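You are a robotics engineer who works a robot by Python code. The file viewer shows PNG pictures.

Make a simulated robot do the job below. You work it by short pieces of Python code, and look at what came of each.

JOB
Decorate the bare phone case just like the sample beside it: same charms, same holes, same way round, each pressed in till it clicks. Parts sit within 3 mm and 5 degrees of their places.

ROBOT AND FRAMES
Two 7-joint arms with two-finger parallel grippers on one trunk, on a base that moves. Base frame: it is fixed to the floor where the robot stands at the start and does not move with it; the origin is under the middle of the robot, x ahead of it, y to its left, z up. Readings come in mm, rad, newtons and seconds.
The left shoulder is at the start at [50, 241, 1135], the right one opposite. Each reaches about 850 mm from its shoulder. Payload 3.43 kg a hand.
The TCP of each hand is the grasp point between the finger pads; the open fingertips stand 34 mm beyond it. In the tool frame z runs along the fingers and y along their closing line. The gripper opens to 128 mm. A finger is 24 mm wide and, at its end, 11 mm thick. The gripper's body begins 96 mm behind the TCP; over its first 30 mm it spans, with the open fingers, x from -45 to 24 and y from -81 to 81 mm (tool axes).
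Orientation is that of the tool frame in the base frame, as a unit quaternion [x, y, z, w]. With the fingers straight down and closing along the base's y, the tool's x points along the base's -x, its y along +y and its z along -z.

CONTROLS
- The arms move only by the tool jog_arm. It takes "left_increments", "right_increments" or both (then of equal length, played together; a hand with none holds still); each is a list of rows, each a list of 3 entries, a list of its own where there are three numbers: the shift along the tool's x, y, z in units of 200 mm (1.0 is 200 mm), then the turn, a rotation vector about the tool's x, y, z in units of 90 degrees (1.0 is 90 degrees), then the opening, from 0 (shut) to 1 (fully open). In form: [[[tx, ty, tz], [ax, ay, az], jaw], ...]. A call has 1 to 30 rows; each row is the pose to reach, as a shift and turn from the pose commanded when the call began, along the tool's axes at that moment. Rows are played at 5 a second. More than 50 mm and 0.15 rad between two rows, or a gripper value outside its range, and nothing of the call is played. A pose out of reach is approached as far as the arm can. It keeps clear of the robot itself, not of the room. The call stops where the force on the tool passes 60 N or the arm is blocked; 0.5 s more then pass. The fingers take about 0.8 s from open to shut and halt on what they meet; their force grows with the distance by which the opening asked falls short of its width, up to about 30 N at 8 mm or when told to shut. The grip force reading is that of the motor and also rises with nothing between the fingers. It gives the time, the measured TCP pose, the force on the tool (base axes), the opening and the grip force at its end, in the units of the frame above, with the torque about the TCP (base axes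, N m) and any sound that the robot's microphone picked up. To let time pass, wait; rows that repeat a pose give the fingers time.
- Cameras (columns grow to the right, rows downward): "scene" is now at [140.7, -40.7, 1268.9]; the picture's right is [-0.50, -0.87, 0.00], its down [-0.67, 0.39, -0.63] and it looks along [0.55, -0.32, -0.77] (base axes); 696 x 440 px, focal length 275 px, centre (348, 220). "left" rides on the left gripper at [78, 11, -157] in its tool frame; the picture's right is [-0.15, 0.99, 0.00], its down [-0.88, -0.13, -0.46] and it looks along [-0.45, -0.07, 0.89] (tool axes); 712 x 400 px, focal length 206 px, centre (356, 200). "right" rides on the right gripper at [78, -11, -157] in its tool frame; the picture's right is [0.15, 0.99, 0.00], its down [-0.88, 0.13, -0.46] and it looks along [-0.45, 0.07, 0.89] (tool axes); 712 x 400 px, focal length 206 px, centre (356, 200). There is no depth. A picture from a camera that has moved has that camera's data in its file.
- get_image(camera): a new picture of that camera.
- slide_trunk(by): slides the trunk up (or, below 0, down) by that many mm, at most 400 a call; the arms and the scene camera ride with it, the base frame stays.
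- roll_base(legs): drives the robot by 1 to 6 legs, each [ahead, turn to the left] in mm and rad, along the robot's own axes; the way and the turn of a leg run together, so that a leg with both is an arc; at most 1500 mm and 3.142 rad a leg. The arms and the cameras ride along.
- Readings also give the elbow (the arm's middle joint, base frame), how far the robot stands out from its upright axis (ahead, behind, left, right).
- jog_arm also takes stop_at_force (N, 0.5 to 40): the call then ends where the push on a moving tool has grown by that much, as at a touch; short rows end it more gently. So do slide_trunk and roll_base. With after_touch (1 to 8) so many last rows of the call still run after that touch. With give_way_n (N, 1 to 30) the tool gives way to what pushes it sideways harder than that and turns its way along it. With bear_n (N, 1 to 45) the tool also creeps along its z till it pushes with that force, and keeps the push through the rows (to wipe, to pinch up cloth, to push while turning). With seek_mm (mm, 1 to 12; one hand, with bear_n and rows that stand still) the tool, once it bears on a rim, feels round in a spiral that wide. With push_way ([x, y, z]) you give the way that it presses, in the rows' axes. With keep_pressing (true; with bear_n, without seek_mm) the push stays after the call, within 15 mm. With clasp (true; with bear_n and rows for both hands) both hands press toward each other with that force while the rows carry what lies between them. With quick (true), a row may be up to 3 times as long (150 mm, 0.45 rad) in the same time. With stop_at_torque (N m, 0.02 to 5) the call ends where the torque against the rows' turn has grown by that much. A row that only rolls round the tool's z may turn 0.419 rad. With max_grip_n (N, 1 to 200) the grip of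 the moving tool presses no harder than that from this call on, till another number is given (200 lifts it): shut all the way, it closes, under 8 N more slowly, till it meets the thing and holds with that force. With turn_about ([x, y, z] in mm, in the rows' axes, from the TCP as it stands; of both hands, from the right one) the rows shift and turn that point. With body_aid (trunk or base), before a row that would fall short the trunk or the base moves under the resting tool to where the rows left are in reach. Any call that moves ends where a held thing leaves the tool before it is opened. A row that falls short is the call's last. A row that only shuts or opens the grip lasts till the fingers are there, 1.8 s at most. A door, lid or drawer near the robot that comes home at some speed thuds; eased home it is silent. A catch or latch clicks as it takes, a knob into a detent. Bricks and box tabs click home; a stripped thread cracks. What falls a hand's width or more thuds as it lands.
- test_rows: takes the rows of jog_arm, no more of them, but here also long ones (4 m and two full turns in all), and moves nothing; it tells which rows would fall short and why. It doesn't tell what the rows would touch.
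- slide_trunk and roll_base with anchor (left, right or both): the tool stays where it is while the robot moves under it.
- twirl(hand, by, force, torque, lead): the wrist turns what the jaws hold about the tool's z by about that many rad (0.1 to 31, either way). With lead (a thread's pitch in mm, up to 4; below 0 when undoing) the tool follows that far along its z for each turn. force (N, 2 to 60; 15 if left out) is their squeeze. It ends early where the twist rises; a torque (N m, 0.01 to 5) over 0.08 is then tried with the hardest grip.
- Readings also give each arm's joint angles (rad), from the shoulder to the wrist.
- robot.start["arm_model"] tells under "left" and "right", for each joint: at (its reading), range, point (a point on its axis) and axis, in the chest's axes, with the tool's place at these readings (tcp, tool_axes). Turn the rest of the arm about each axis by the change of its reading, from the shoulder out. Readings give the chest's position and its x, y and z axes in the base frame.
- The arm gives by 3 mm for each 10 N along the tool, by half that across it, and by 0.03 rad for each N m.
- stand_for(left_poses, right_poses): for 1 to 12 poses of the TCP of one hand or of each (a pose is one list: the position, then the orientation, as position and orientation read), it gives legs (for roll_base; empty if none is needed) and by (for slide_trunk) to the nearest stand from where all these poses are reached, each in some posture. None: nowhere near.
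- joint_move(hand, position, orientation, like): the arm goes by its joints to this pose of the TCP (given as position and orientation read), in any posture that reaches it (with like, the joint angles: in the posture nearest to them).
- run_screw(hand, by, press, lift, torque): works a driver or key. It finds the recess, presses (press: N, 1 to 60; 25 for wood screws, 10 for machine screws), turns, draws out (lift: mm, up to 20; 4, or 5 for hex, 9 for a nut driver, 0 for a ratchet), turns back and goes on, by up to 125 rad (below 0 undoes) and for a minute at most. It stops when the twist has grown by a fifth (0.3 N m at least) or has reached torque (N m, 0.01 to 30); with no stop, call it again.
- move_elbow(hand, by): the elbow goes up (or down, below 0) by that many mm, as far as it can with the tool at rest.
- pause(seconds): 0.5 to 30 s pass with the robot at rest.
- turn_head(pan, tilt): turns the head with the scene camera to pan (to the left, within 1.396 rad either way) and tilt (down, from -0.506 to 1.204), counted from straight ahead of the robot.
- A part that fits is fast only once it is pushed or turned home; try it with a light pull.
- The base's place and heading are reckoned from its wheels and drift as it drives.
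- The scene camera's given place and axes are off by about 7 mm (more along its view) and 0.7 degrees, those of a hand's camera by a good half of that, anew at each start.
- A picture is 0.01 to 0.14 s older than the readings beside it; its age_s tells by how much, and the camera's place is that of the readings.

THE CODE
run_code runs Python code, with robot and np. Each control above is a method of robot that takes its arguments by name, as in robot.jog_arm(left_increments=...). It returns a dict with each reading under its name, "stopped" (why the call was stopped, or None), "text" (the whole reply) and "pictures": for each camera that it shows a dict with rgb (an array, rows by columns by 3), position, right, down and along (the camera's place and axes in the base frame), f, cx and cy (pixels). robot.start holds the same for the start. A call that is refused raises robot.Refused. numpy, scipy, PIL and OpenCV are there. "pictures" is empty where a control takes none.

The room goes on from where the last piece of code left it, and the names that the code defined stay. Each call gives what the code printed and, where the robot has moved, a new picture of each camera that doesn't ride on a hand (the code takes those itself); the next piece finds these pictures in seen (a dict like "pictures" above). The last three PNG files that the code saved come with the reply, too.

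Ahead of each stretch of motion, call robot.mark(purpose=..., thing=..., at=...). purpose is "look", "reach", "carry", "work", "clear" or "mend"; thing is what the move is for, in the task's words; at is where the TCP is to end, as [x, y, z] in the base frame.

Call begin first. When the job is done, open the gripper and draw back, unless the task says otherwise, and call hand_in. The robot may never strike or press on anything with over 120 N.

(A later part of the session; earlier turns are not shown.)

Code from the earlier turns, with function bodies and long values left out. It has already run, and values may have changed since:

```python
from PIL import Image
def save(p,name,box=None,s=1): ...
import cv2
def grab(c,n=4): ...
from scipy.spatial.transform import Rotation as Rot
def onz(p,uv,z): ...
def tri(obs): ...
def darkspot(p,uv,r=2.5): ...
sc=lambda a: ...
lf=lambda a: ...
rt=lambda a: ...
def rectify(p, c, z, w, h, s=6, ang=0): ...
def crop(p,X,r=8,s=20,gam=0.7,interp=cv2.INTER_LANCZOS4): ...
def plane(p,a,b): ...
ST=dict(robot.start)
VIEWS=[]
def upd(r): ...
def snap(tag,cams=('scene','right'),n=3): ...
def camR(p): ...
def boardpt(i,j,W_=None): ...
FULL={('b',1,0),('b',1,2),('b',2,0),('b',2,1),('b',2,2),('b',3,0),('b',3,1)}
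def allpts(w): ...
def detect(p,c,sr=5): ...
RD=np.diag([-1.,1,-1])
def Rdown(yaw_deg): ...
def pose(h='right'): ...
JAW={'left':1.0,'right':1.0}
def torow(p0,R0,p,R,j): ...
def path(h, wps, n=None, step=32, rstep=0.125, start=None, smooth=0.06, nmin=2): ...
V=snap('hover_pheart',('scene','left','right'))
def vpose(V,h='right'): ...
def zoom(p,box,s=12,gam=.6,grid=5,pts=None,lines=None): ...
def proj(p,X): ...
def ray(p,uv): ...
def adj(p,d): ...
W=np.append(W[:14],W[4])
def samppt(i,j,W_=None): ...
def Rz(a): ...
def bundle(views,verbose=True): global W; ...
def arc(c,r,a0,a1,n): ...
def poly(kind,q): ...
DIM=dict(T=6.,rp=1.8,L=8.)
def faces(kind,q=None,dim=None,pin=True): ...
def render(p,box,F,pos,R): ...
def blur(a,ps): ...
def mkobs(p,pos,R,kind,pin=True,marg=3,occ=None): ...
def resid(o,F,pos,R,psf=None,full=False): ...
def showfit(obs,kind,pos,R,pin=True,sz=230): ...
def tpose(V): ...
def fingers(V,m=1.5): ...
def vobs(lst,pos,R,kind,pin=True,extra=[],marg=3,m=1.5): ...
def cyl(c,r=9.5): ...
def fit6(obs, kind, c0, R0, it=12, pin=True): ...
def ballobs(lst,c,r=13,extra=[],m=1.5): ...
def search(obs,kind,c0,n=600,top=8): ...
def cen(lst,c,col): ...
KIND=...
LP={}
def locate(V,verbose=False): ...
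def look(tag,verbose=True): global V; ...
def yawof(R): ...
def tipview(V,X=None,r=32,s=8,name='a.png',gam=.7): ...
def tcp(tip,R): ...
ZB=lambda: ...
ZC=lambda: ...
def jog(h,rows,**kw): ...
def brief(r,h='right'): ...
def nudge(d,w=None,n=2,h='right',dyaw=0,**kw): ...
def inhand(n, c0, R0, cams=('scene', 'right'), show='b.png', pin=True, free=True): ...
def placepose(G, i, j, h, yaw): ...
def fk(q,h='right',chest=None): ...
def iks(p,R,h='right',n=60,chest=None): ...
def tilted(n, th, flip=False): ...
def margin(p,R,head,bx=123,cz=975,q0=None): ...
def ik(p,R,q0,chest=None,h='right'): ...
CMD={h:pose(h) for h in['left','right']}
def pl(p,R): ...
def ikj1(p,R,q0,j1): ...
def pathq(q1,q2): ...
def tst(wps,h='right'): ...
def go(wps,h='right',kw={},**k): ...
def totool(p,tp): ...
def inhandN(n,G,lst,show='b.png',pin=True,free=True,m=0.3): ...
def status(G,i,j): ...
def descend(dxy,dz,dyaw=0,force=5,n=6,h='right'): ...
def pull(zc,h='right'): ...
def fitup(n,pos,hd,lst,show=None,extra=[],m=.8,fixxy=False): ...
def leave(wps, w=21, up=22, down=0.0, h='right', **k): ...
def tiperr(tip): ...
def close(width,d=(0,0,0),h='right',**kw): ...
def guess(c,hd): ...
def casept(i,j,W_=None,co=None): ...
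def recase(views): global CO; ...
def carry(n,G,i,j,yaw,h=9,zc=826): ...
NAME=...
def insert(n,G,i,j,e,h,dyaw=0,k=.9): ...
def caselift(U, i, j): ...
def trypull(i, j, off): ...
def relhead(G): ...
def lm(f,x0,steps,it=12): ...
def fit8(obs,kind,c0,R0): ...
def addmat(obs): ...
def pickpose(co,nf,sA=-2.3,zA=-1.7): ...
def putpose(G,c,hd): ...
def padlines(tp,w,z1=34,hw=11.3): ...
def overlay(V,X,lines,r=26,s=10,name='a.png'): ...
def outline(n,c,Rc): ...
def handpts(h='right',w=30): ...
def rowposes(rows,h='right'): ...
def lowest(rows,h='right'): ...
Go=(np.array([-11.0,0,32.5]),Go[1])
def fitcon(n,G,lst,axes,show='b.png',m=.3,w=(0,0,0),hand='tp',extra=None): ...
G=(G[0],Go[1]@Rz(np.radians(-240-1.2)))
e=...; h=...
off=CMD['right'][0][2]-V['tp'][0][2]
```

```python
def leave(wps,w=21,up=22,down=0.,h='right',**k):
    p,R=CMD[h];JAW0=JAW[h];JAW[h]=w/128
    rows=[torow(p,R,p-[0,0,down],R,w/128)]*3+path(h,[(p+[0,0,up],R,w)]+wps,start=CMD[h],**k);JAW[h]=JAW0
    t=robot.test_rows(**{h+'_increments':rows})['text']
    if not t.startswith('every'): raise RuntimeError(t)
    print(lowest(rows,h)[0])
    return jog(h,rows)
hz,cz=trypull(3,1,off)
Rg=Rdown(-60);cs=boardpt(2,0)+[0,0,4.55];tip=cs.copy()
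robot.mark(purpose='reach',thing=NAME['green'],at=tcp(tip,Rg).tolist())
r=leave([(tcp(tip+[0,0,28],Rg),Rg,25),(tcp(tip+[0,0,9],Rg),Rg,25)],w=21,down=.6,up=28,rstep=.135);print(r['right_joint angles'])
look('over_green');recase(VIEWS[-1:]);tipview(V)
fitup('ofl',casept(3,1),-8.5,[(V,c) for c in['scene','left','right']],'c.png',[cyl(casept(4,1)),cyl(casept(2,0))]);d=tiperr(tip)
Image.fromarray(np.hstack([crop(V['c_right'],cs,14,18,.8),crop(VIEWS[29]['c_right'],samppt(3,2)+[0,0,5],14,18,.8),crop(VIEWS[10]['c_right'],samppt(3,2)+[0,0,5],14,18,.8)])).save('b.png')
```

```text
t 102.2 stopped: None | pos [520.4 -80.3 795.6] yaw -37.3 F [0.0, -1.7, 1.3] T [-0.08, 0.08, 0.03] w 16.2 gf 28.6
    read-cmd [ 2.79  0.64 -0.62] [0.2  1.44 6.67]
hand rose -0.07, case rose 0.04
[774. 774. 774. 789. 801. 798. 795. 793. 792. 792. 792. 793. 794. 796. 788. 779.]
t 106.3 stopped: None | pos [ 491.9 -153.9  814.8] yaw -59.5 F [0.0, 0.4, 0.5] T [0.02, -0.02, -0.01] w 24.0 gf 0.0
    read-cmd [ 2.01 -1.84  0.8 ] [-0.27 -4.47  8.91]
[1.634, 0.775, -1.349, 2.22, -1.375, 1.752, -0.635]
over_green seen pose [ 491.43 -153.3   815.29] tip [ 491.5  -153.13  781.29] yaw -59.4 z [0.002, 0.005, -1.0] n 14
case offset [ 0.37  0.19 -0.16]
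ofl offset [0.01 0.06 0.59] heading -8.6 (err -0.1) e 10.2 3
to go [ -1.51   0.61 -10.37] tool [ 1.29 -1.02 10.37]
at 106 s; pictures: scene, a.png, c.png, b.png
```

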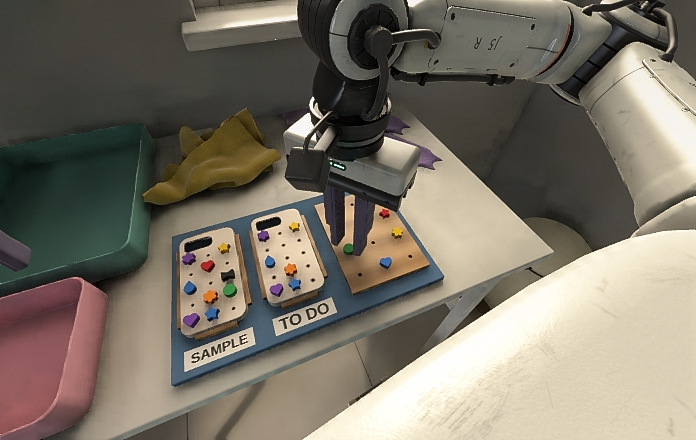

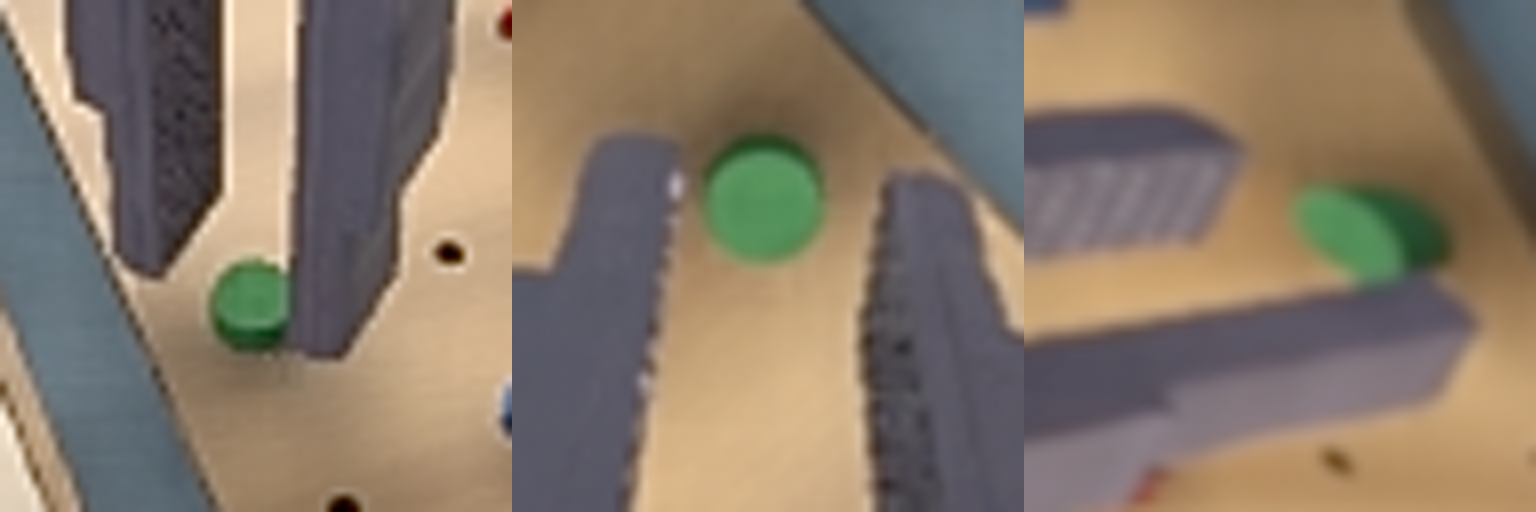

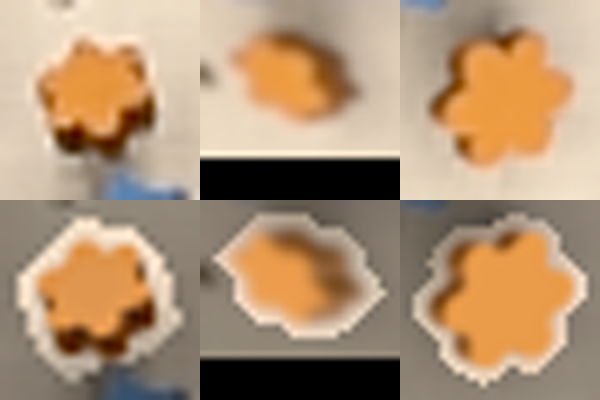

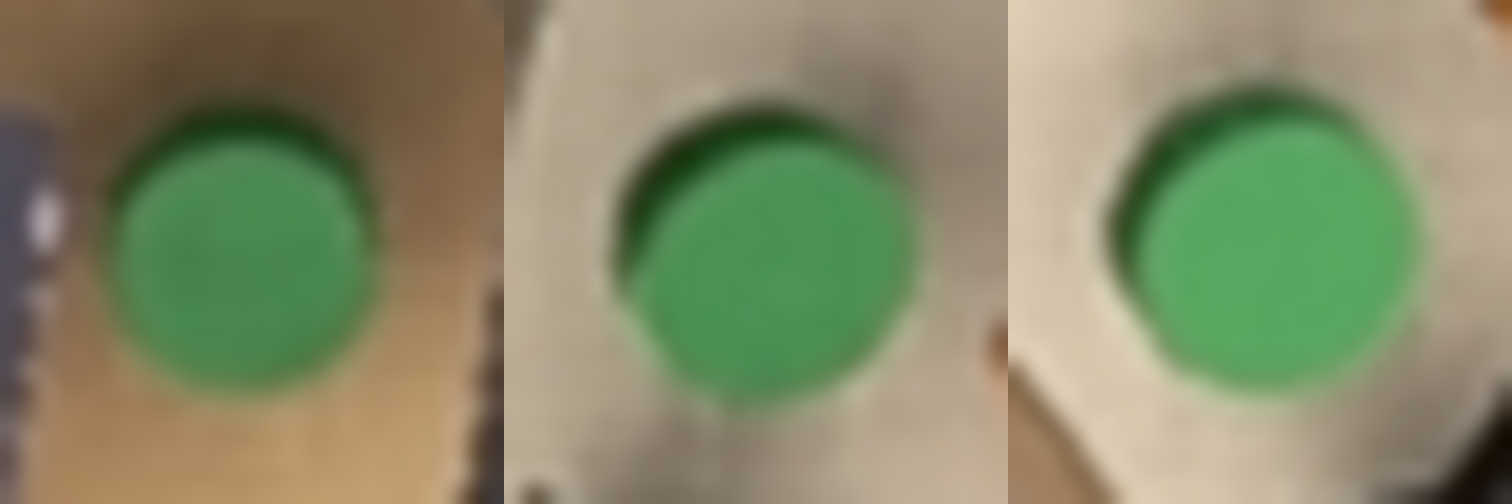

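```python
r=nudge([d[0]*.75,d[1]*.75,d[2]*.95],w=21,n=3)
look('at_green');d=tiperr(tip)
assert np.abs(d).max()<1.6
r=close(15.2,d*.6)
look('grip_green');G=guess(cs,0);print(G[0]);G=fitcon('green',G,[(V,c) for c in['scene','right']],[],'c.png',w=(0,0,60))
assert 14<r['right_gripper_width']<16.5
r=carry('green',G,3,2,W[3]-90);FULL.discard(('b',2,0))
look('over_hole');G=fitcon('green',G,[(V,'right'),(VIEWS[-2],'right'),(VIEWS[-2],'scene')],[],w=(0,0,60));e,h=status(G,3,2);tipview(V)
```

```text
t 107.3 stopped: None | pos [ 489.5 -153.   804.4] yaw -60.0 F [-0.2, 0.5, -0.7] T [0.01, 0.01, -0.02] w 21.4 gf 0.0
    read-cmd [ 0.75 -1.4   0.25] [-0.27 -4.46 -0.03]
at_green seen pose [ 490.91 -152.09  804.22] tip [ 490.98 -152.    770.22] yaw -60.0 z [0.002, 0.002, -1.0] n 16
to go [-1.09 -0.05  0.78] tool [ 0.5  -0.97 -0.78]
t 108.7 stopped: None | pos [ 489.5 -151.6  803.5] yaw -60.0 F [0.1, 0.5, -0.6] T [-0.01, -0.02, -0.02] w 14.7 gf 30.4
    right_mean force: [0.25, -0.13, -0.16]
    read-cmd [ 1.41  0.03 -1.12] [-0.27 -4.46 -0.03]
grip_green seen pose [ 489.89 -151.78  804.76] tip [ 489.98 -151.69  770.76] yaw -60.0 z [0.003, 0.003, -1.0] n 17
[-0.27 -0.27 33.76]
green c [-0.39  0.47 33.67] turn [] e 4.7 2
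t 110.9 stopped: None | pos [496.9 -90.3 816.9] yaw -98.3 F [0.2, 0.1, 0.3] T [0.01, 0.0, -0.02] w 14.7 gf 30.0
    read-cmd [ 2.53 -1.87 -1.04] [3.24 5.43 3.45]
over_hole seen pose [496.77 -89.48 817.72] tip [496.7  -89.22 783.72] yaw -98.2 z [-0.002, 0.008, -1.0] n 12
green c [-0.23  0.52 33.37] turn [] e 5.3 3
underside err [ 2.37 -0.61] h 9.07 pin tip err [ 2.34 -0.57] heading err -29.8
at 111 s; pictures: scene, c.png, b.png, a.png
```

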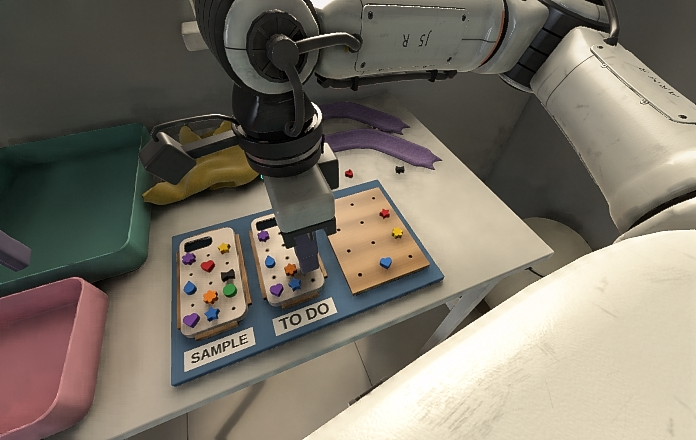

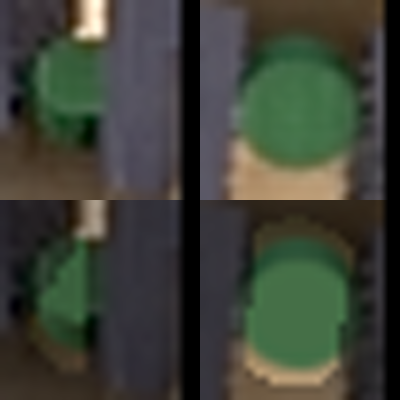

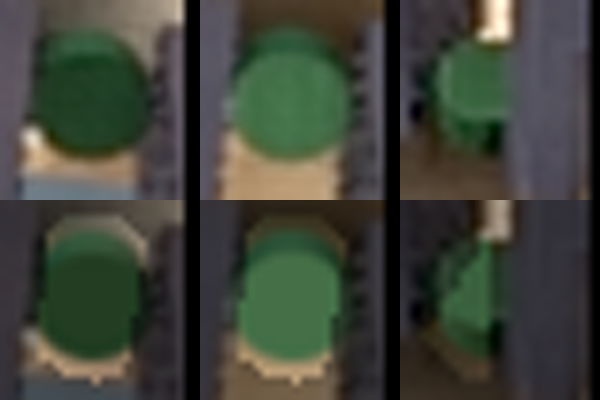

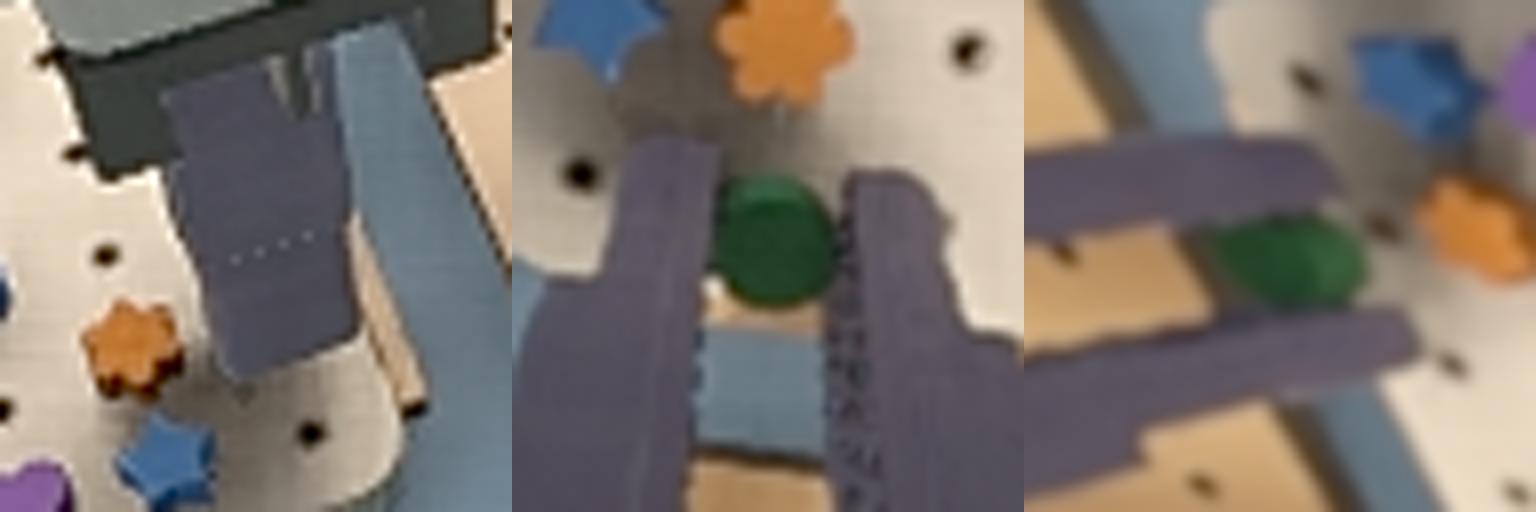

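```python
FULL.add(('c',3,2))
r=descend(-e*.85,h-7.2,0,force=5,n=1);look('over_hole');e,h=status(G,3,2)
assert np.linalg.norm(e)<1.5
off=CMD['right'][0][2]-V['tp'][0][2]
r=insert('green',G,3,2,e,h,0,k=.7)
if 'snap' in r['text']: hz,cz=trypull(3,2,off+.4)
tipview(V)
lst=[(VIEWS[i],c) for i,c in [(7,'scene'),(2,'left'),(48,'right'),(49,'right'),(50,'right'),(8,'right'),(26,'right'),(1,'right')]]
c0=LP['bow'][0]-[0,0,4];x=fitup('bow',c0,-30,lst,'c.png');cs=c0+x[:3]+[0,0,DIM['T']/2];hd=x[3];print(cs)
print(fit6(ballobs(lst,cs,13),'bow',cs,Rz(np.radians(hd))))
```

```text
t 111.4 stopped: None | pos [494.1 -90.3 816.2] yaw -98.3 F [-0.2, 0.3, 0.0] T [-0.01, 0.01, 0.02] w 14.7 gf 29.9
    read-cmd [ 1.71 -2.35  0.12] [3.03 2.61 3.45]
over_hole seen pose [495.23 -88.46 815.86] tip [495.18 -88.21 781.86] yaw -98.2 z [-0.001, 0.007, -1.0] n 12
underside err [0.86 0.39] h 7.21 pin tip err [0.83 0.43] heading err -29.8
t 112.5 stopped: None | pos [493.8 -90.2 812.9] yaw -98.3 F [1.6, -1.1, 3.4] T [-0.03, -0.06, -0.03] w 14.7 gf 30.0
    read-cmd [ 2.   -1.95  2.83] [ 2.82 -0.21  3.45]
in_green seen pose [494.32 -88.75 811.87] tip [494.38 -88.53 777.87] yaw -98.2 z [0.002, 0.006, -1.0] n 12
underside err [0.07 0.07] h 3.22 pin tip err [0.05 0.1 ] heading err -29.8
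NOT IN
bow offset [-0.41  0.74  0.46] heading -30.2 (err -21.7) e 18.9 6
[ 604.65 -334.57  759.03]
(array([ 604.66, -334.58,  758.98]), array([[ 0.86,  0.5 ,  0.01],
       [-0.5 ,  0.86, -0.  ],
       [-0.01, -0.  ,  1.  ]]), np.float64(16.93539885958728))
at 112 s; pictures: scene, a.png, c.png
```

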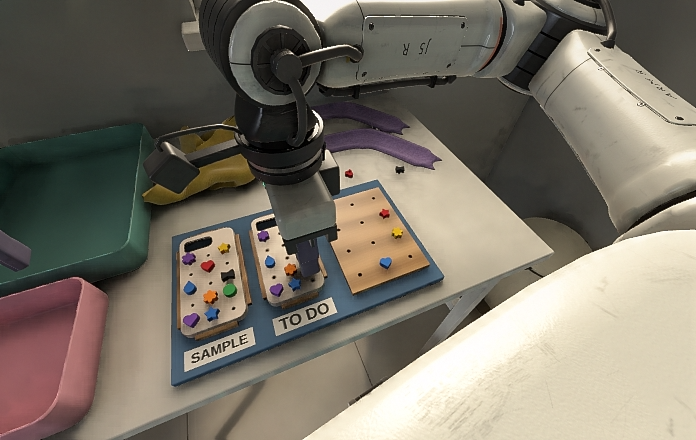

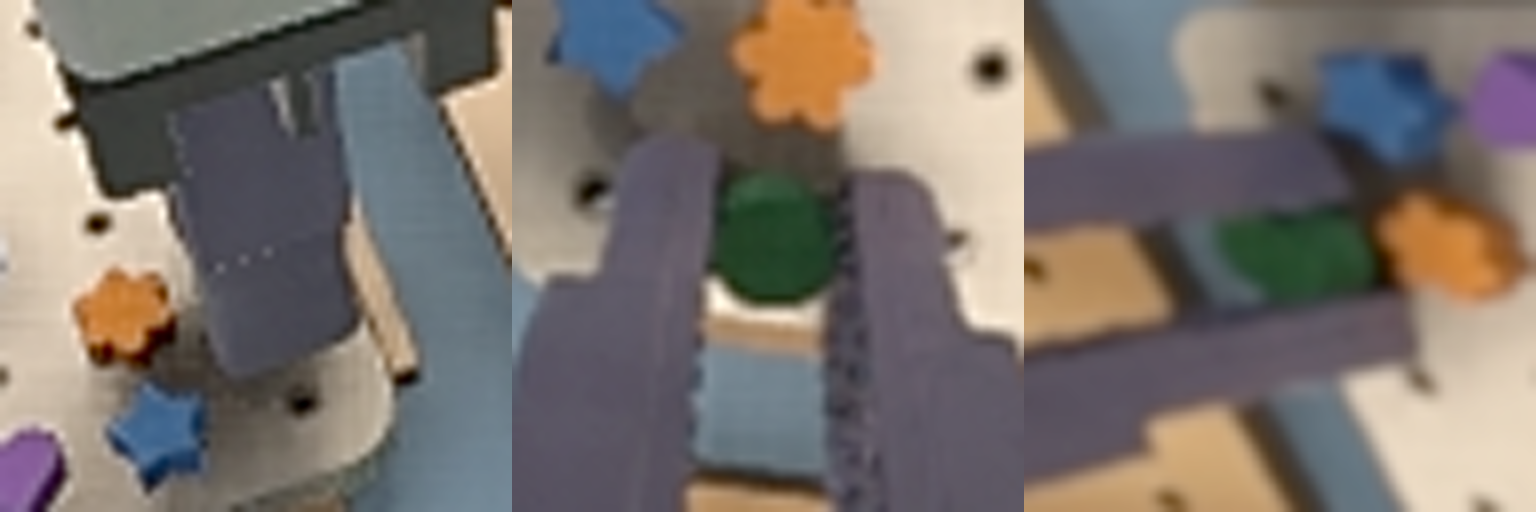

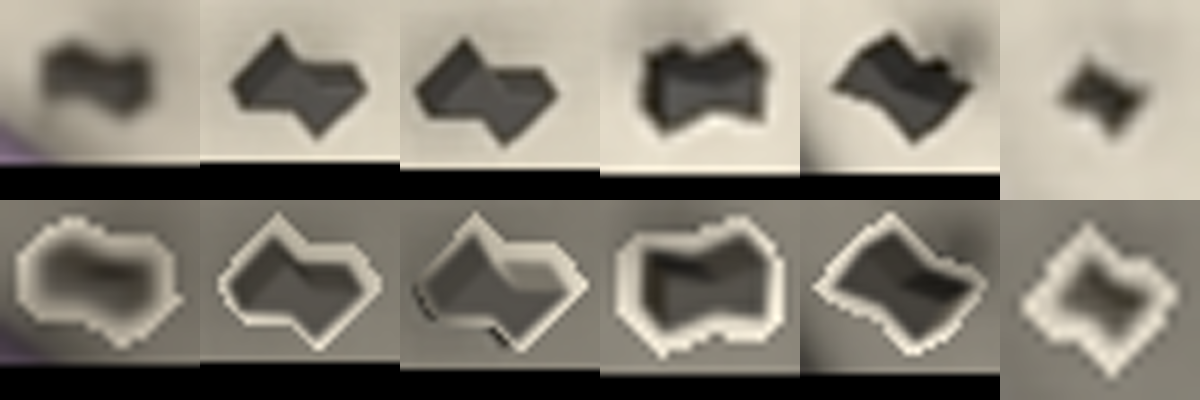

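```python
G=(G[0],RD.copy())
for U in VIEWS[-4:]:
    print(U['tag'],caselift(U,3,2));fitcon('green',G,[(U,'right'),(U,'left')],[0,1]);fitcon('green',G,[(U,'right')],[1],None,w=(0,0,100))
Image.fromarray(np.vstack([np.hstack([crop(U['c_'+c],U['tp'][0]+33*U['tp'][1][:,2],16,12,.6,cv2.INTER_CUBIC) for U in VIEWS[-4:]]) for c in['right','left']])).save('a.png')
```

```text
grip_green [-0.04  0.    0.07  2.25 -0.26  0.58]
green c [ 0.13  0.33 32.79] turn [0.21 2.01] e 3.9 2
green c [-0.17  0.43 33.43] turn [1.01] e 4.4 1
over_hole [0.01 0.02 0.08 4.98 2.48 0.07]
green c [ 1.19  0.3  30.31] turn [-7.18  2.31] e 5.3 2
green c [-0.22  0.51 33.36] turn [-0.64] e 5.7 1
over_hole [0.03 0.02 0.15 3.99 1.57 0.84]
green c [ 2.44  0.09 28.2 ] turn [-1.5  1.6] e 9.7 2
green c [ 0.35  0.31 32.76] turn [0.93] e 12.5 1
in_green [0.01 0.07 0.16 3.21 2.02 0.99]
green c [ 1.92  0.17 29.33] turn [-3.24 10.22] e 9.8 2
green c [ 0.14  0.36 33.16] turn [15.32] e 12.6 1
at 112 s; pictures: b.png, a.png
```

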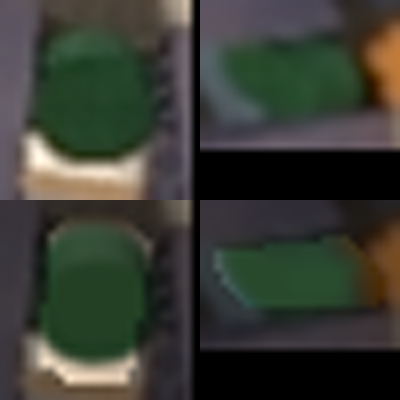

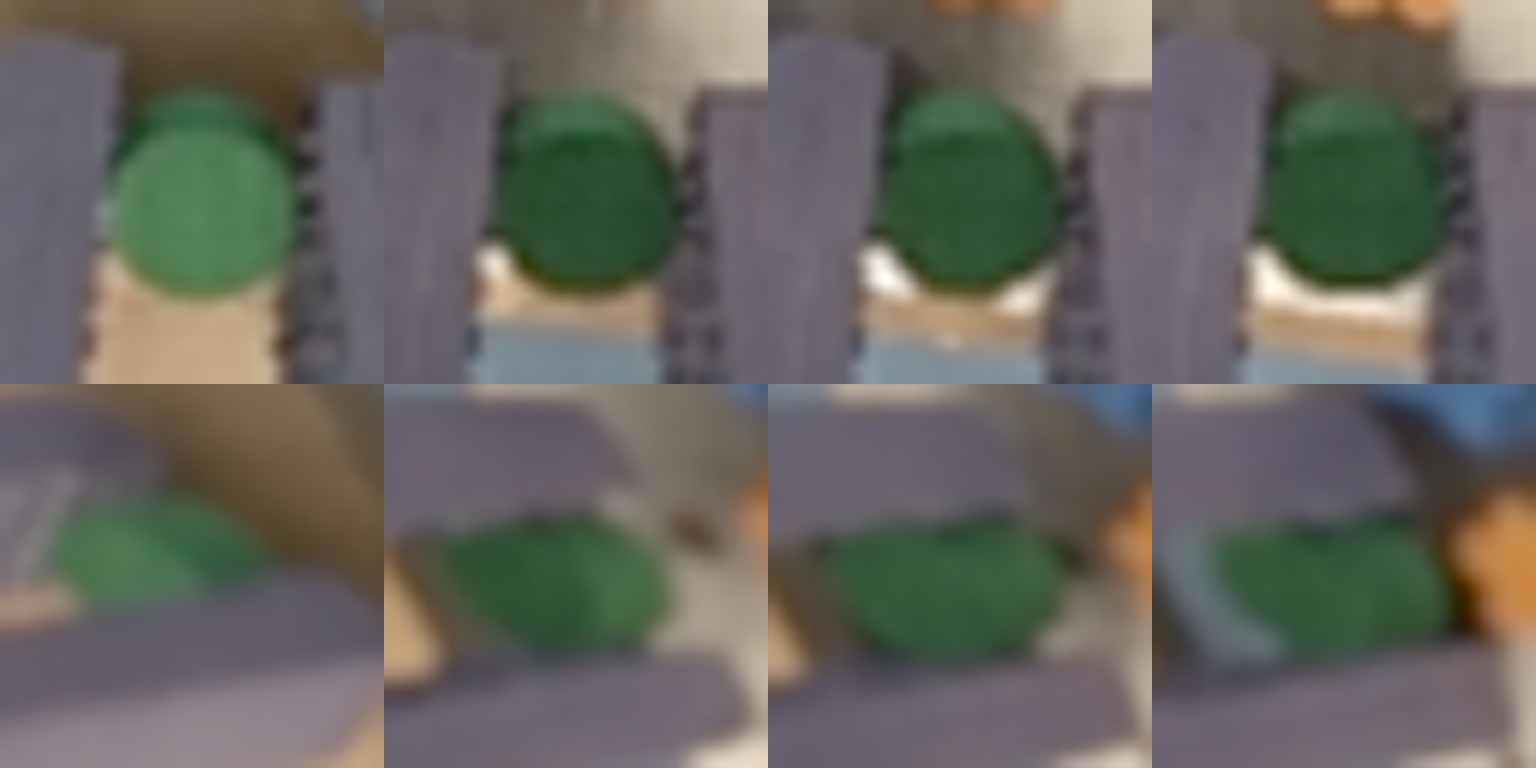

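```python
robot.mark(purpose='work',thing=NAME['green'],at=(V['tp'][0]-[0,0,3]).tolist())
r=descend([.3,-.3],6.3,force=16,n=6)
look('pressed_green');status(G,3,2)
if 'snap' in r['text']: hz,cz=trypull(3,2,off+.4)
tipview(V)
```

```text
t 114.0 stopped: None | pos [494.  -91.5 805.6] yaw -98.1 F [1.2, -4.2, 8.6] T [-0.1, -0.03, 0.02] w 14.7 gf 29.9
    heard: snap
    read-cmd [ 1.9  -2.95  1.83] [-1.72 -4.13  6.27]
pressed_green seen pose [494.58 -89.2  806.68] tip [494.67 -89.17 772.68] yaw -98.2 z [0.003, 0.001, -1.0] n 12
underside err [ 0.38 -0.58] h -1.97 pin tip err [ 0.4  -0.58] heading err -89.7
t 114.7 stopped: None | pos [493.8 -90.  807.7] yaw -98.2 F [0.1, -1.8, -0.5] T [-0.08, -0.01, 0.04] w 14.7 gf 29.9
    read-cmd [ 1.7  -1.45 -0.69] [-1.51 -1.31  4.96]
hand rose 0.30, case rose 0.48
at 115 s; pictures: scene, a.png
```

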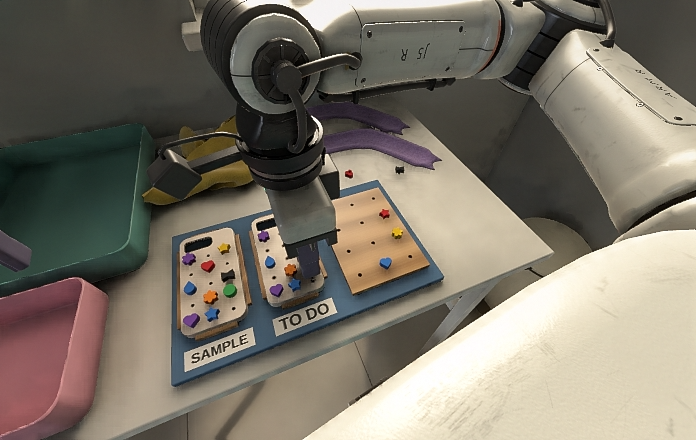

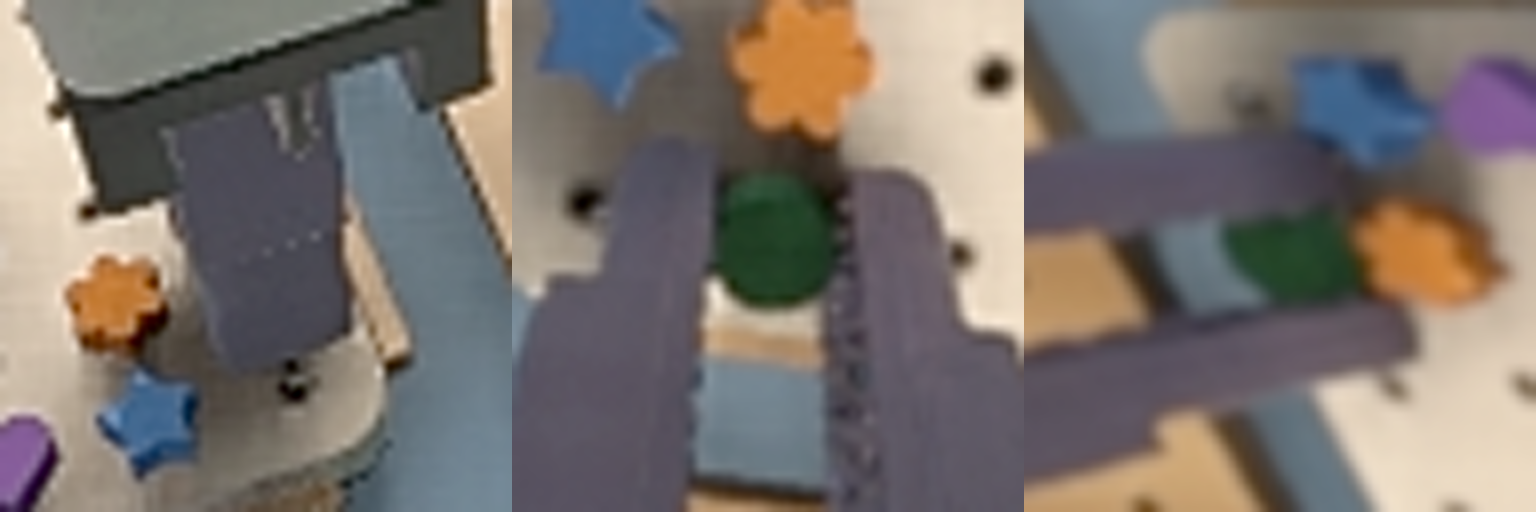

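```python
cs=np.array([604.65,-334.57,759.15]);Rg=Rdown(hd);tip=cs.copy();c0=cs-[0,0,4.5]
robot.mark(purpose='reach',thing=NAME['bow'],at=tcp(tip,Rg).tolist())
bias=np.array([-1.5,.3,0])
r=leave([(tcp(tip+[-6,14,34],Rg),Rg,26),(tcp(tip+bias+[0,0,10],Rg),Rg,26)],w=20,down=.3,up=24)
print(r['right_joint angles'],r['right_elbow'])
look('over_bow');recase(VIEWS[-1:]);x=fitup('bow',c0,hd,[(V,'scene'),(V,'right'),(VIEWS[48],'right'),(VIEWS[-2],'scene')],'b.png');tipview(V)
fitup('green',casept(3,2),-8.5,[(V,c) for c in['scene','left']],'c.png',[cyl(casept(3,1))]);d=tiperr(tip)
```

```text
[773. 773. 773. 787. 797. 796. 796. 795. 795. 794. 794. 793. 793. 790. 776. 768.]
t 118.7 stopped: None | pos [ 605.6 -335.8  802.5] yaw -30.1 F [0.0, 0.3, 0.6] T [0.01, -0.02, 0.02] w 25.7 gf 0.0
    read-cmd [ 2.45 -1.53 -0.65] [-3.86  1.04  1.31]
[1.555, 1.091, -1.346, 1.784, -1.536, 1.78, -1.923] [367.7, -505.7, 974.0]
over_bow seen pose [ 604.9  -335.74  802.69] tip [ 604.89 -335.82  768.69] yaw -30.1 z [-0.0, -0.002, -1.0] n 4
case offset [ 0.19  0.22 -0.16]
bow offset [-0.15 -0.19  0.84] heading -31.4 (err -23.0) e 16.4 3
green offset [-0.14  0.04  0.62] heading -14.3 (err -5.8) e 10.1 2
to go [-0.24  1.25 -9.54] tool [0.84 0.99 9.54]
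at 119 s; pictures: scene, b.png, a.png, c.png
```

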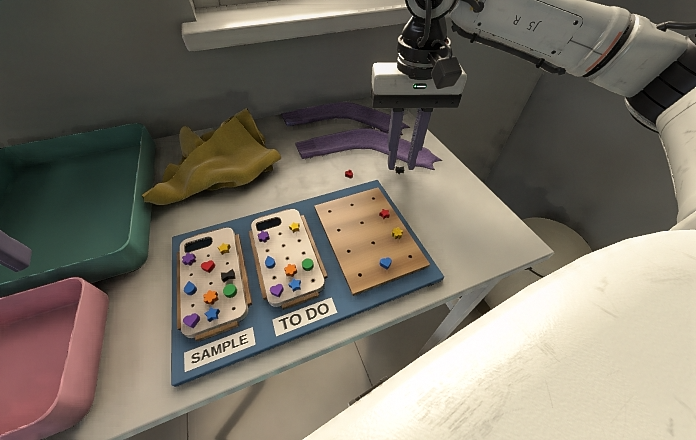

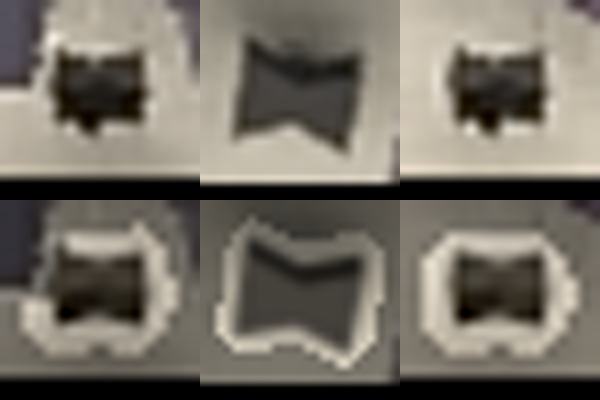

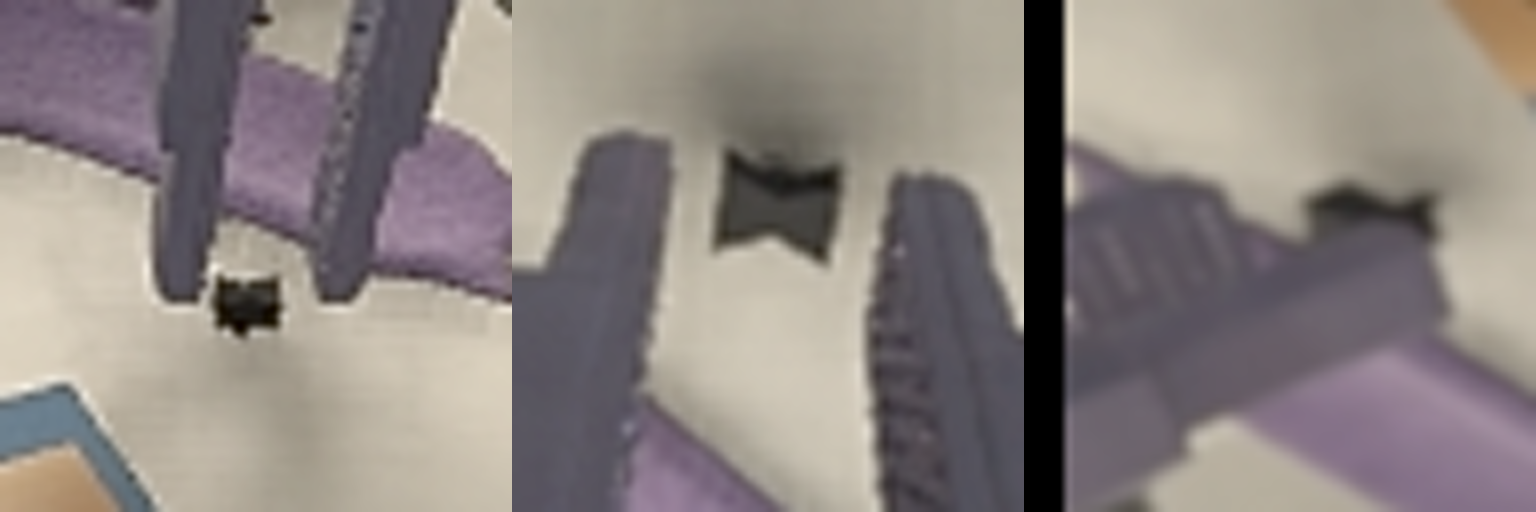

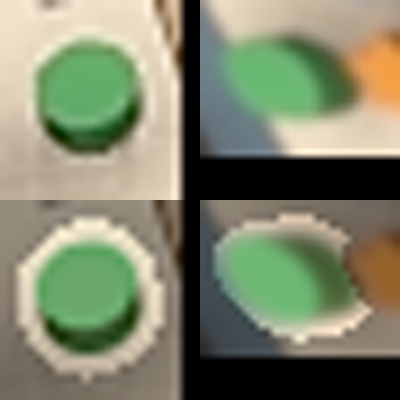

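```python
cs=cs+[-.1,-.15,.1];tip=cs.copy();d=tiperr(tip)
r=nudge([d[0]*.75,d[1]*.75,d[2]*.95],w=21,n=3,dyaw=-.6)
look('at_bow');d=tiperr(tip);Gq=fitcon('bow',guess(cs,-30.8),[(V,'right')],[2],None,w=(0,0,300));d[:2]=(V['tp'][1]@[Gq[0][0],Gq[0][1],0])[:2];print(d)
assert np.abs(d).max()<1.8
r=close(15.1,d*.6)
look('grip_bow');G=guess(cs,-30.8);print(G[0]);G=fitcon('bow',G,[(V,c) for c in['scene','right']],[2],'c.png',w=(0,0,30))
assert 14<r['right_gripper_width']<16.5
def carry(n,G,i,j,yaw,h=8.5,zc=826,bias=(-1.3,.5,0)):
    p0,R0=CMD['right'];pt,Rt=placepose(G,i,j,h,yaw)
    robot.mark(purpose='carry',thing=NAME[n],at=(pt-[0,0,h]).tolist());pt=pt+bias
    return go([(np.r_[p0[:2],zc],R0),(np.r_[pt[:2],max(zc,pt[2])+7],Rt),(pt,Rt)],step=28)
r=carry('bow',G,2,2,W[3]-.2,zc=828)
look('over_hole');G=fitcon('bow',G,[(V,'right'),(V,'scene'),(VIEWS[-2],'right'),(VIEWS[-2],'scene')],[2]);e,h=status(G,2,2);tipview(V)
```

```text
to go [-0.34  1.1  -9.44] tool [0.86 0.81 9.44]
t 119.6 stopped: None | pos [ 605.6 -334.7  793.5] yaw -30.7 F [0.3, 0.0, 0.4] T [0.01, 0.0, -0.02] w 20.8 gf 0.0
    read-cmd [ 2.7  -1.26 -0.68] [ 0.33 -6.32  1.08]
at_bow seen pose [ 605.16 -333.84  793.78] tip [ 605.32 -333.72  759.78] yaw -30.6 z [0.005, 0.004, -1.0] n 4
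to go [-0.77 -1.   -0.53] tool [ 0.16 -1.26  0.53]
bow c [-0.04 -1.2  34.53] turn [-0.57] e 7.7 1
[-0.58 -1.05 -0.53]
t 120.8 stopped: None | pos [ 605.2 -335.   793.3] yaw -30.5 F [-0.1, -0.2, 0.0] T [-0.01, 0.01, -0.01] w 14.8 gf 29.9
    right_mean force: [-0.17, -0.08, 0.43]
    read-cmd [ 2.65 -0.93 -0.56] [-1.06 -3.86  5.47]
grip_bow seen pose [ 604.68 -334.09  793.74] tip [ 604.81 -334.14  759.74] yaw -30.6 z [0.004, -0.001, -1.0] n 4
[-0.07 -0.63 34.49]
bow c [-0.08  0.27 34.75] turn [-1.34] e 7.2 2
t 123.9 stopped: None | pos [517.2 -91.5 819.3] yaw -8.5 F [-0.1, -0.2, -0.4] T [-0.01, -0.01, -0.01] w 14.8 gf 30.7
    read-cmd [0.79 0.63 0.77] [ 3.69 -4.29  3.2 ]
over_hole seen pose [516.69 -92.66 819.28] tip [516.77 -92.58 785.28] yaw -8.5 z [0.002, 0.002, -1.0] n 19
bow c [-0.27  0.4  34.93] turn [-0.17] e 14.4 4
underside err [-0.74  0.16] h 9.08 pin tip err [-0.75  0.17] heading err -1.7
at 124 s; pictures: scene, c.png, b.png, a.png
```

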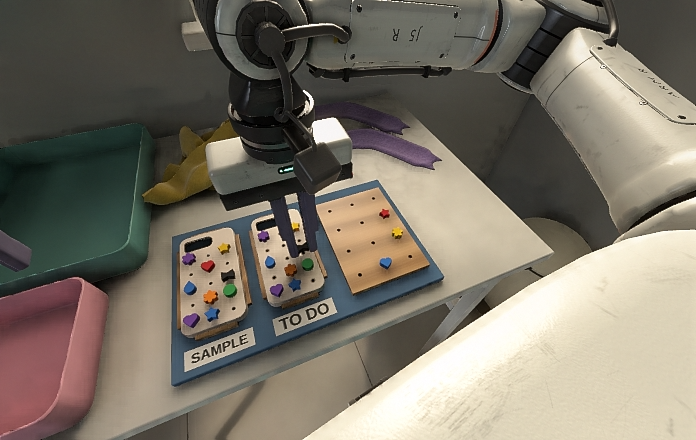

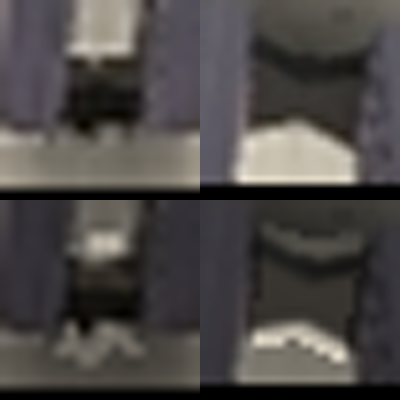

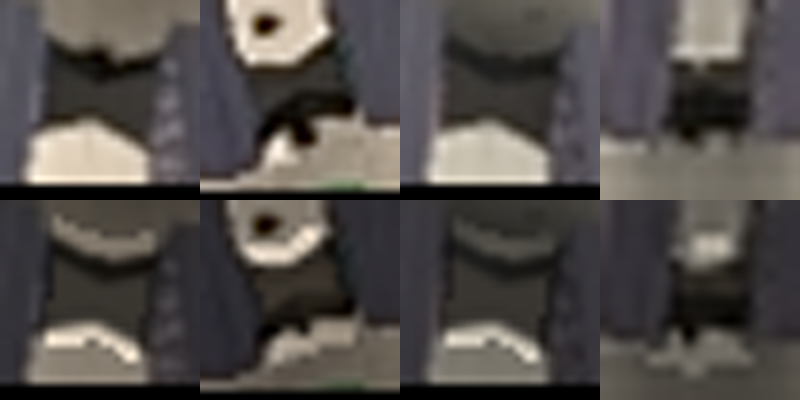

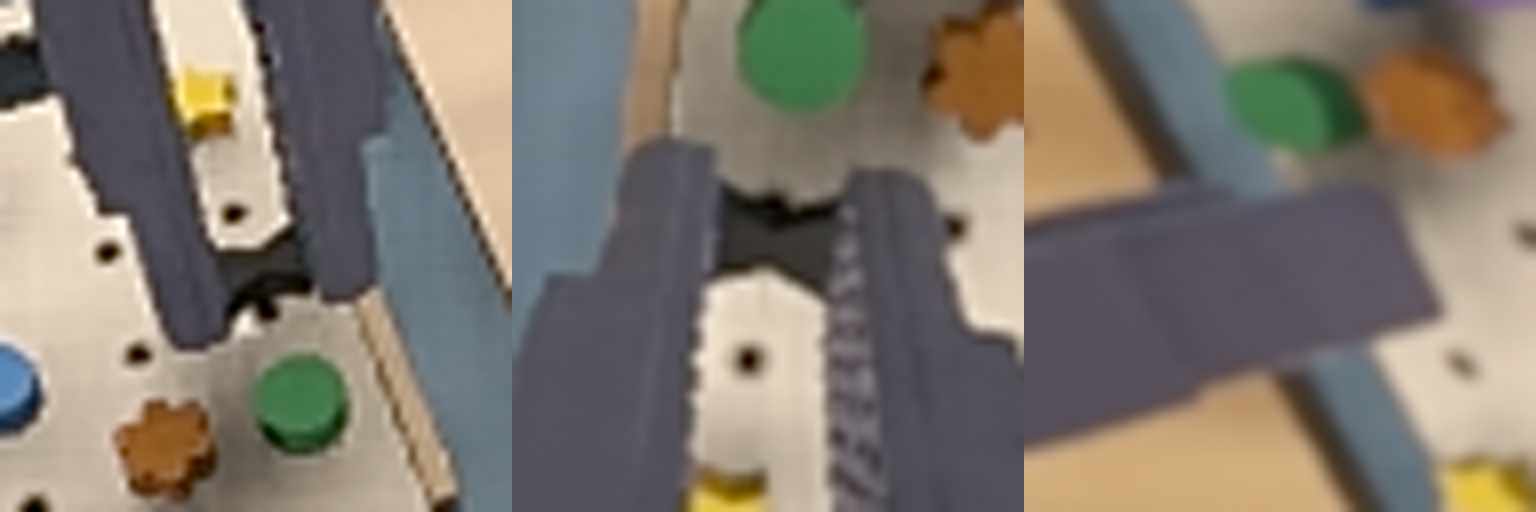

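```python
FULL.add(('c',2,2));G=(np.array([-.1,.15,34.5]),RD@Rz(np.radians(-.5)));e,h=status(G,2,2)
off=CMD['right'][0][2]-V['tp'][0][2]
r=insert('bow',G,2,2,e,h,0.4,k=.7)
if 'snap' in r['text']: hz,cz=trypull(2,2,off+.5)
tipview(V)
```

```text
underside err [-0.93 -0.06] h 9.51 pin tip err [-0.91 -0.05] heading err -0.5
t 125.1 stopped: None | pos [519.5 -93.5 811.6] yaw -8.0 F [-0.1, 0.9, 0.1] T [-0.04, 0.03, 0.01] w 14.8 gf 30.2
    read-cmd [ 2.45 -1.41  1.38] [ 1.71 -4.13  4.34]
in_bow seen pose [517.83 -92.88 811.03] tip [517.9  -92.81 777.03] yaw -8.0 z [0.002, 0.002, -1.0] n 19
underside err [ 0.2  -0.29] h 1.26 pin tip err [ 0.21 -0.28] heading err 0.0
t 126.3 stopped: None | pos [519.  -92.2 809. ] yaw -7.9 F [-2.8, 1.0, 11.6] T [-0.05, 0.11, 0.02] w 14.7 gf 29.8
    heard: snap
    read-cmd [ 2.06 -0.25  5.54] [ 1.71 -4.13  6.33]
pressed_bow seen pose [517.6  -92.54 809.45] tip [517.75 -92.52 775.45] yaw -7.9 z [0.005, 0.001, -1.0] n 19
underside err [ 0.07 -0.01] h -0.33 pin tip err [ 0.1 -0. ] heading err 0.1
bow world c [517.71 -92.57 775.17] heading -7.9 axis [-0. -0.  1.] | tool c [ 0.04 -0.05 34.28] axis [ 0.  0. -1.] e 5.4
t 127.1 stopped: None | pos [518.7 -92.5 809.9] yaw -7.9 F [-1.6, -0.5, -1.5] T [-0.02, 0.04, 0.0] w 14.7 gf 30.2
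    read-cmd [ 1.76 -0.55 -0.39] [2.14 1.85 6.33]
hand rose 0.78, case rose 0.98
at 127 s; pictures: scene, b.png, a.png
```

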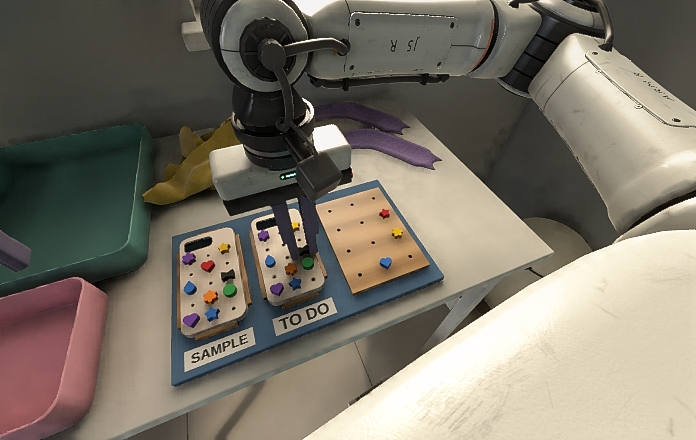

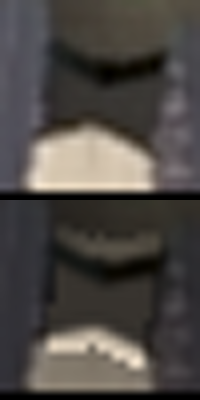

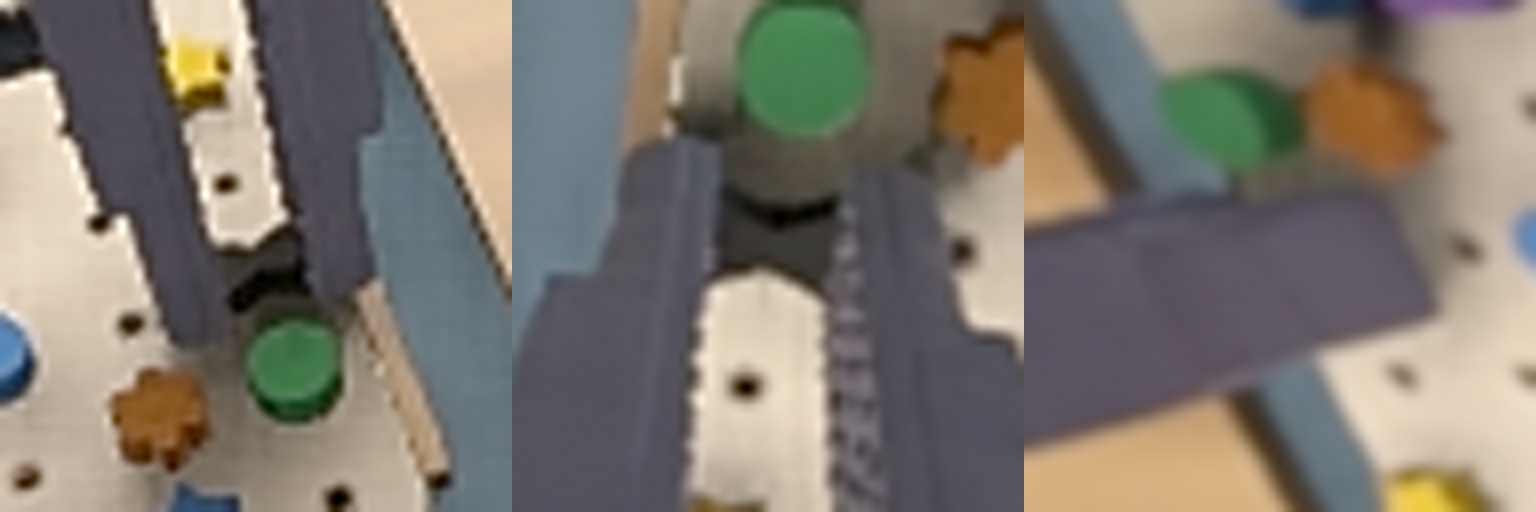

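```python
ch_,Rh=LP['rheart'];Rh=Rz(np.radians(121.85))@np.diag([1.,-1,-1])
Rg=Rdown(22);tip=np.array([ch_[0],ch_[1],759.2])-5*Rg[:,0]
Gr=(Rg.T@(ch_-tcp(tip,Rg)),Rg.T@Rh)
HC=np.array([610,-170,885.]);RHo=np.stack([[1,0,0],[0,0,-1.],[0,1,0]],1)   # heart at the hand-over: face toward +y
RR=RHo@Gr[1].T;pR=HC-RR@Gr[0]
RL=np.stack([[0,0,1.],[-1,0,0],[0,-1,0]],1);pL=HC-34*RL[:,2]
q=np.array(ST['right_joint angles'])
for p_,R_t in[(tcp(tip,Rg),Rg),(pR,RR)]: q=ik(p_,R_t,q);print('R',q,fk(q)[2][3])
q=np.array(ST['left_joint angles'])
for p_,R_t in[(pL+[0,60,0],RL),(pL,RL),(tcp(casept(1,1),RD),Rdown(81.5))]: q=ik(p_,R_t,q,h='left');print('L',q,fk(q,'left')[2][3])
CMD['left']=pose('left')
print(tst([(pL+[0,60,0],RL),(pL,RL),(pL+[0,30,0],RL),(tcp(casept(1,1),RD)+[0,0,40],Rdown(81.5)),(tcp(casept(1,1),RD),Rdown(81.5))],'left'))
robot.mark(purpose='reach',thing=NAME['rheart'],at=tcp(tip,Rg).tolist())
r=leave([(tcp(tip+[-8,12,34],Rg),Rg,16),(tcp(tip+bias+[0,0,10],Rg),Rg,13)],w=20,down=.8,up=24)
print(r['right_joint angles'],r['right_elbow'])
look('over_rheart');recase(VIEWS[-1:]);tipview(V)
fitup('bow',casept(2,2),-8.5,[(V,c) for c in['scene','left','right']],'c.png',[cyl(casept(3,2))]);d=tiperr(tip)
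p,R=V['tp'];Gq=fitcon('rheart',(R.T@(ch_-p),R.T@Rh),[(V,c) for c in['scene','left','right']],[2]);print(p+R@Gq[0])
```

```text
R [ 1.81  0.79 -1.73  1.61 -1.41  1.57 -2.72] [ 431.32 -447.6  1025.08]
R [ 1.45  1.22 -1.71  1.56  0.05  1.24 -1.67] [ 329.25 -525.06  955.81]
L [ 0.9   0.54 -0.96  1.75  2.23 -0.67  2.03] [426.8  386.85 812.01]
L [ 0.93  0.38 -1.01  1.68  2.1  -0.61  2.11] [447.7  340.73 807.18]
L [ 2.23 -0.11 -2.08  1.53  2.33 -1.14  2.71] [ 453.72  191.18 1153.5 ]
left hand would fall short: row 4, 5 (row 4: the arm would meet the other arm; short by 32.0 mm and 0.646 rad; no clear posture reaches the last pose from here; it does with the base -100.0 mm ahead and 0.0 to the left; it does with the tool turned by [-0.157, 0.209, 0.0] rad about the base axes; with body_aid the robot looks for a place from which the rows are in reach)
[774. 774. 774. 788. 799. 798. 797. 795. 794. 793. 790. 776. 768.]
t 130.3 stopped: None | pos [ 655.2 -247.4  802.4] yaw 22.0 F [0.1, 1.4, 0.0] T [-0.01, 0.01, -0.03] w 14.0 gf 0.1
    read-cmd [ 2.39 -1.71 -0.8 ] [ 4.69 -3.16  0.23]
[1.616, 0.794, -1.422, 1.604, -1.532, 1.747, -2.712] [437.0, -448.6, 984.5]
over_rheart seen pose [ 654.7  -247.43  802.77] tip [ 654.79 -247.25  768.77] yaw 22.0 z [0.003, 0.005, -1.0] n 11
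case offset [ 0.36 -0.29  0.06]
bow offset [-0.23 -0.01  0.55] heading -7.5 (err 1.0) e 12.5 3
to go [-0.52  1.19 -9.8 ] tool [0.07 1.28 9.8 ]
rheart c [ 5.4   1.56 49.48] turn [-0.04] e 8.9 3
[ 649.28 -247.73  753.5 ]
at 130 s; pictures: scene, a.png, c.png, b.png
```

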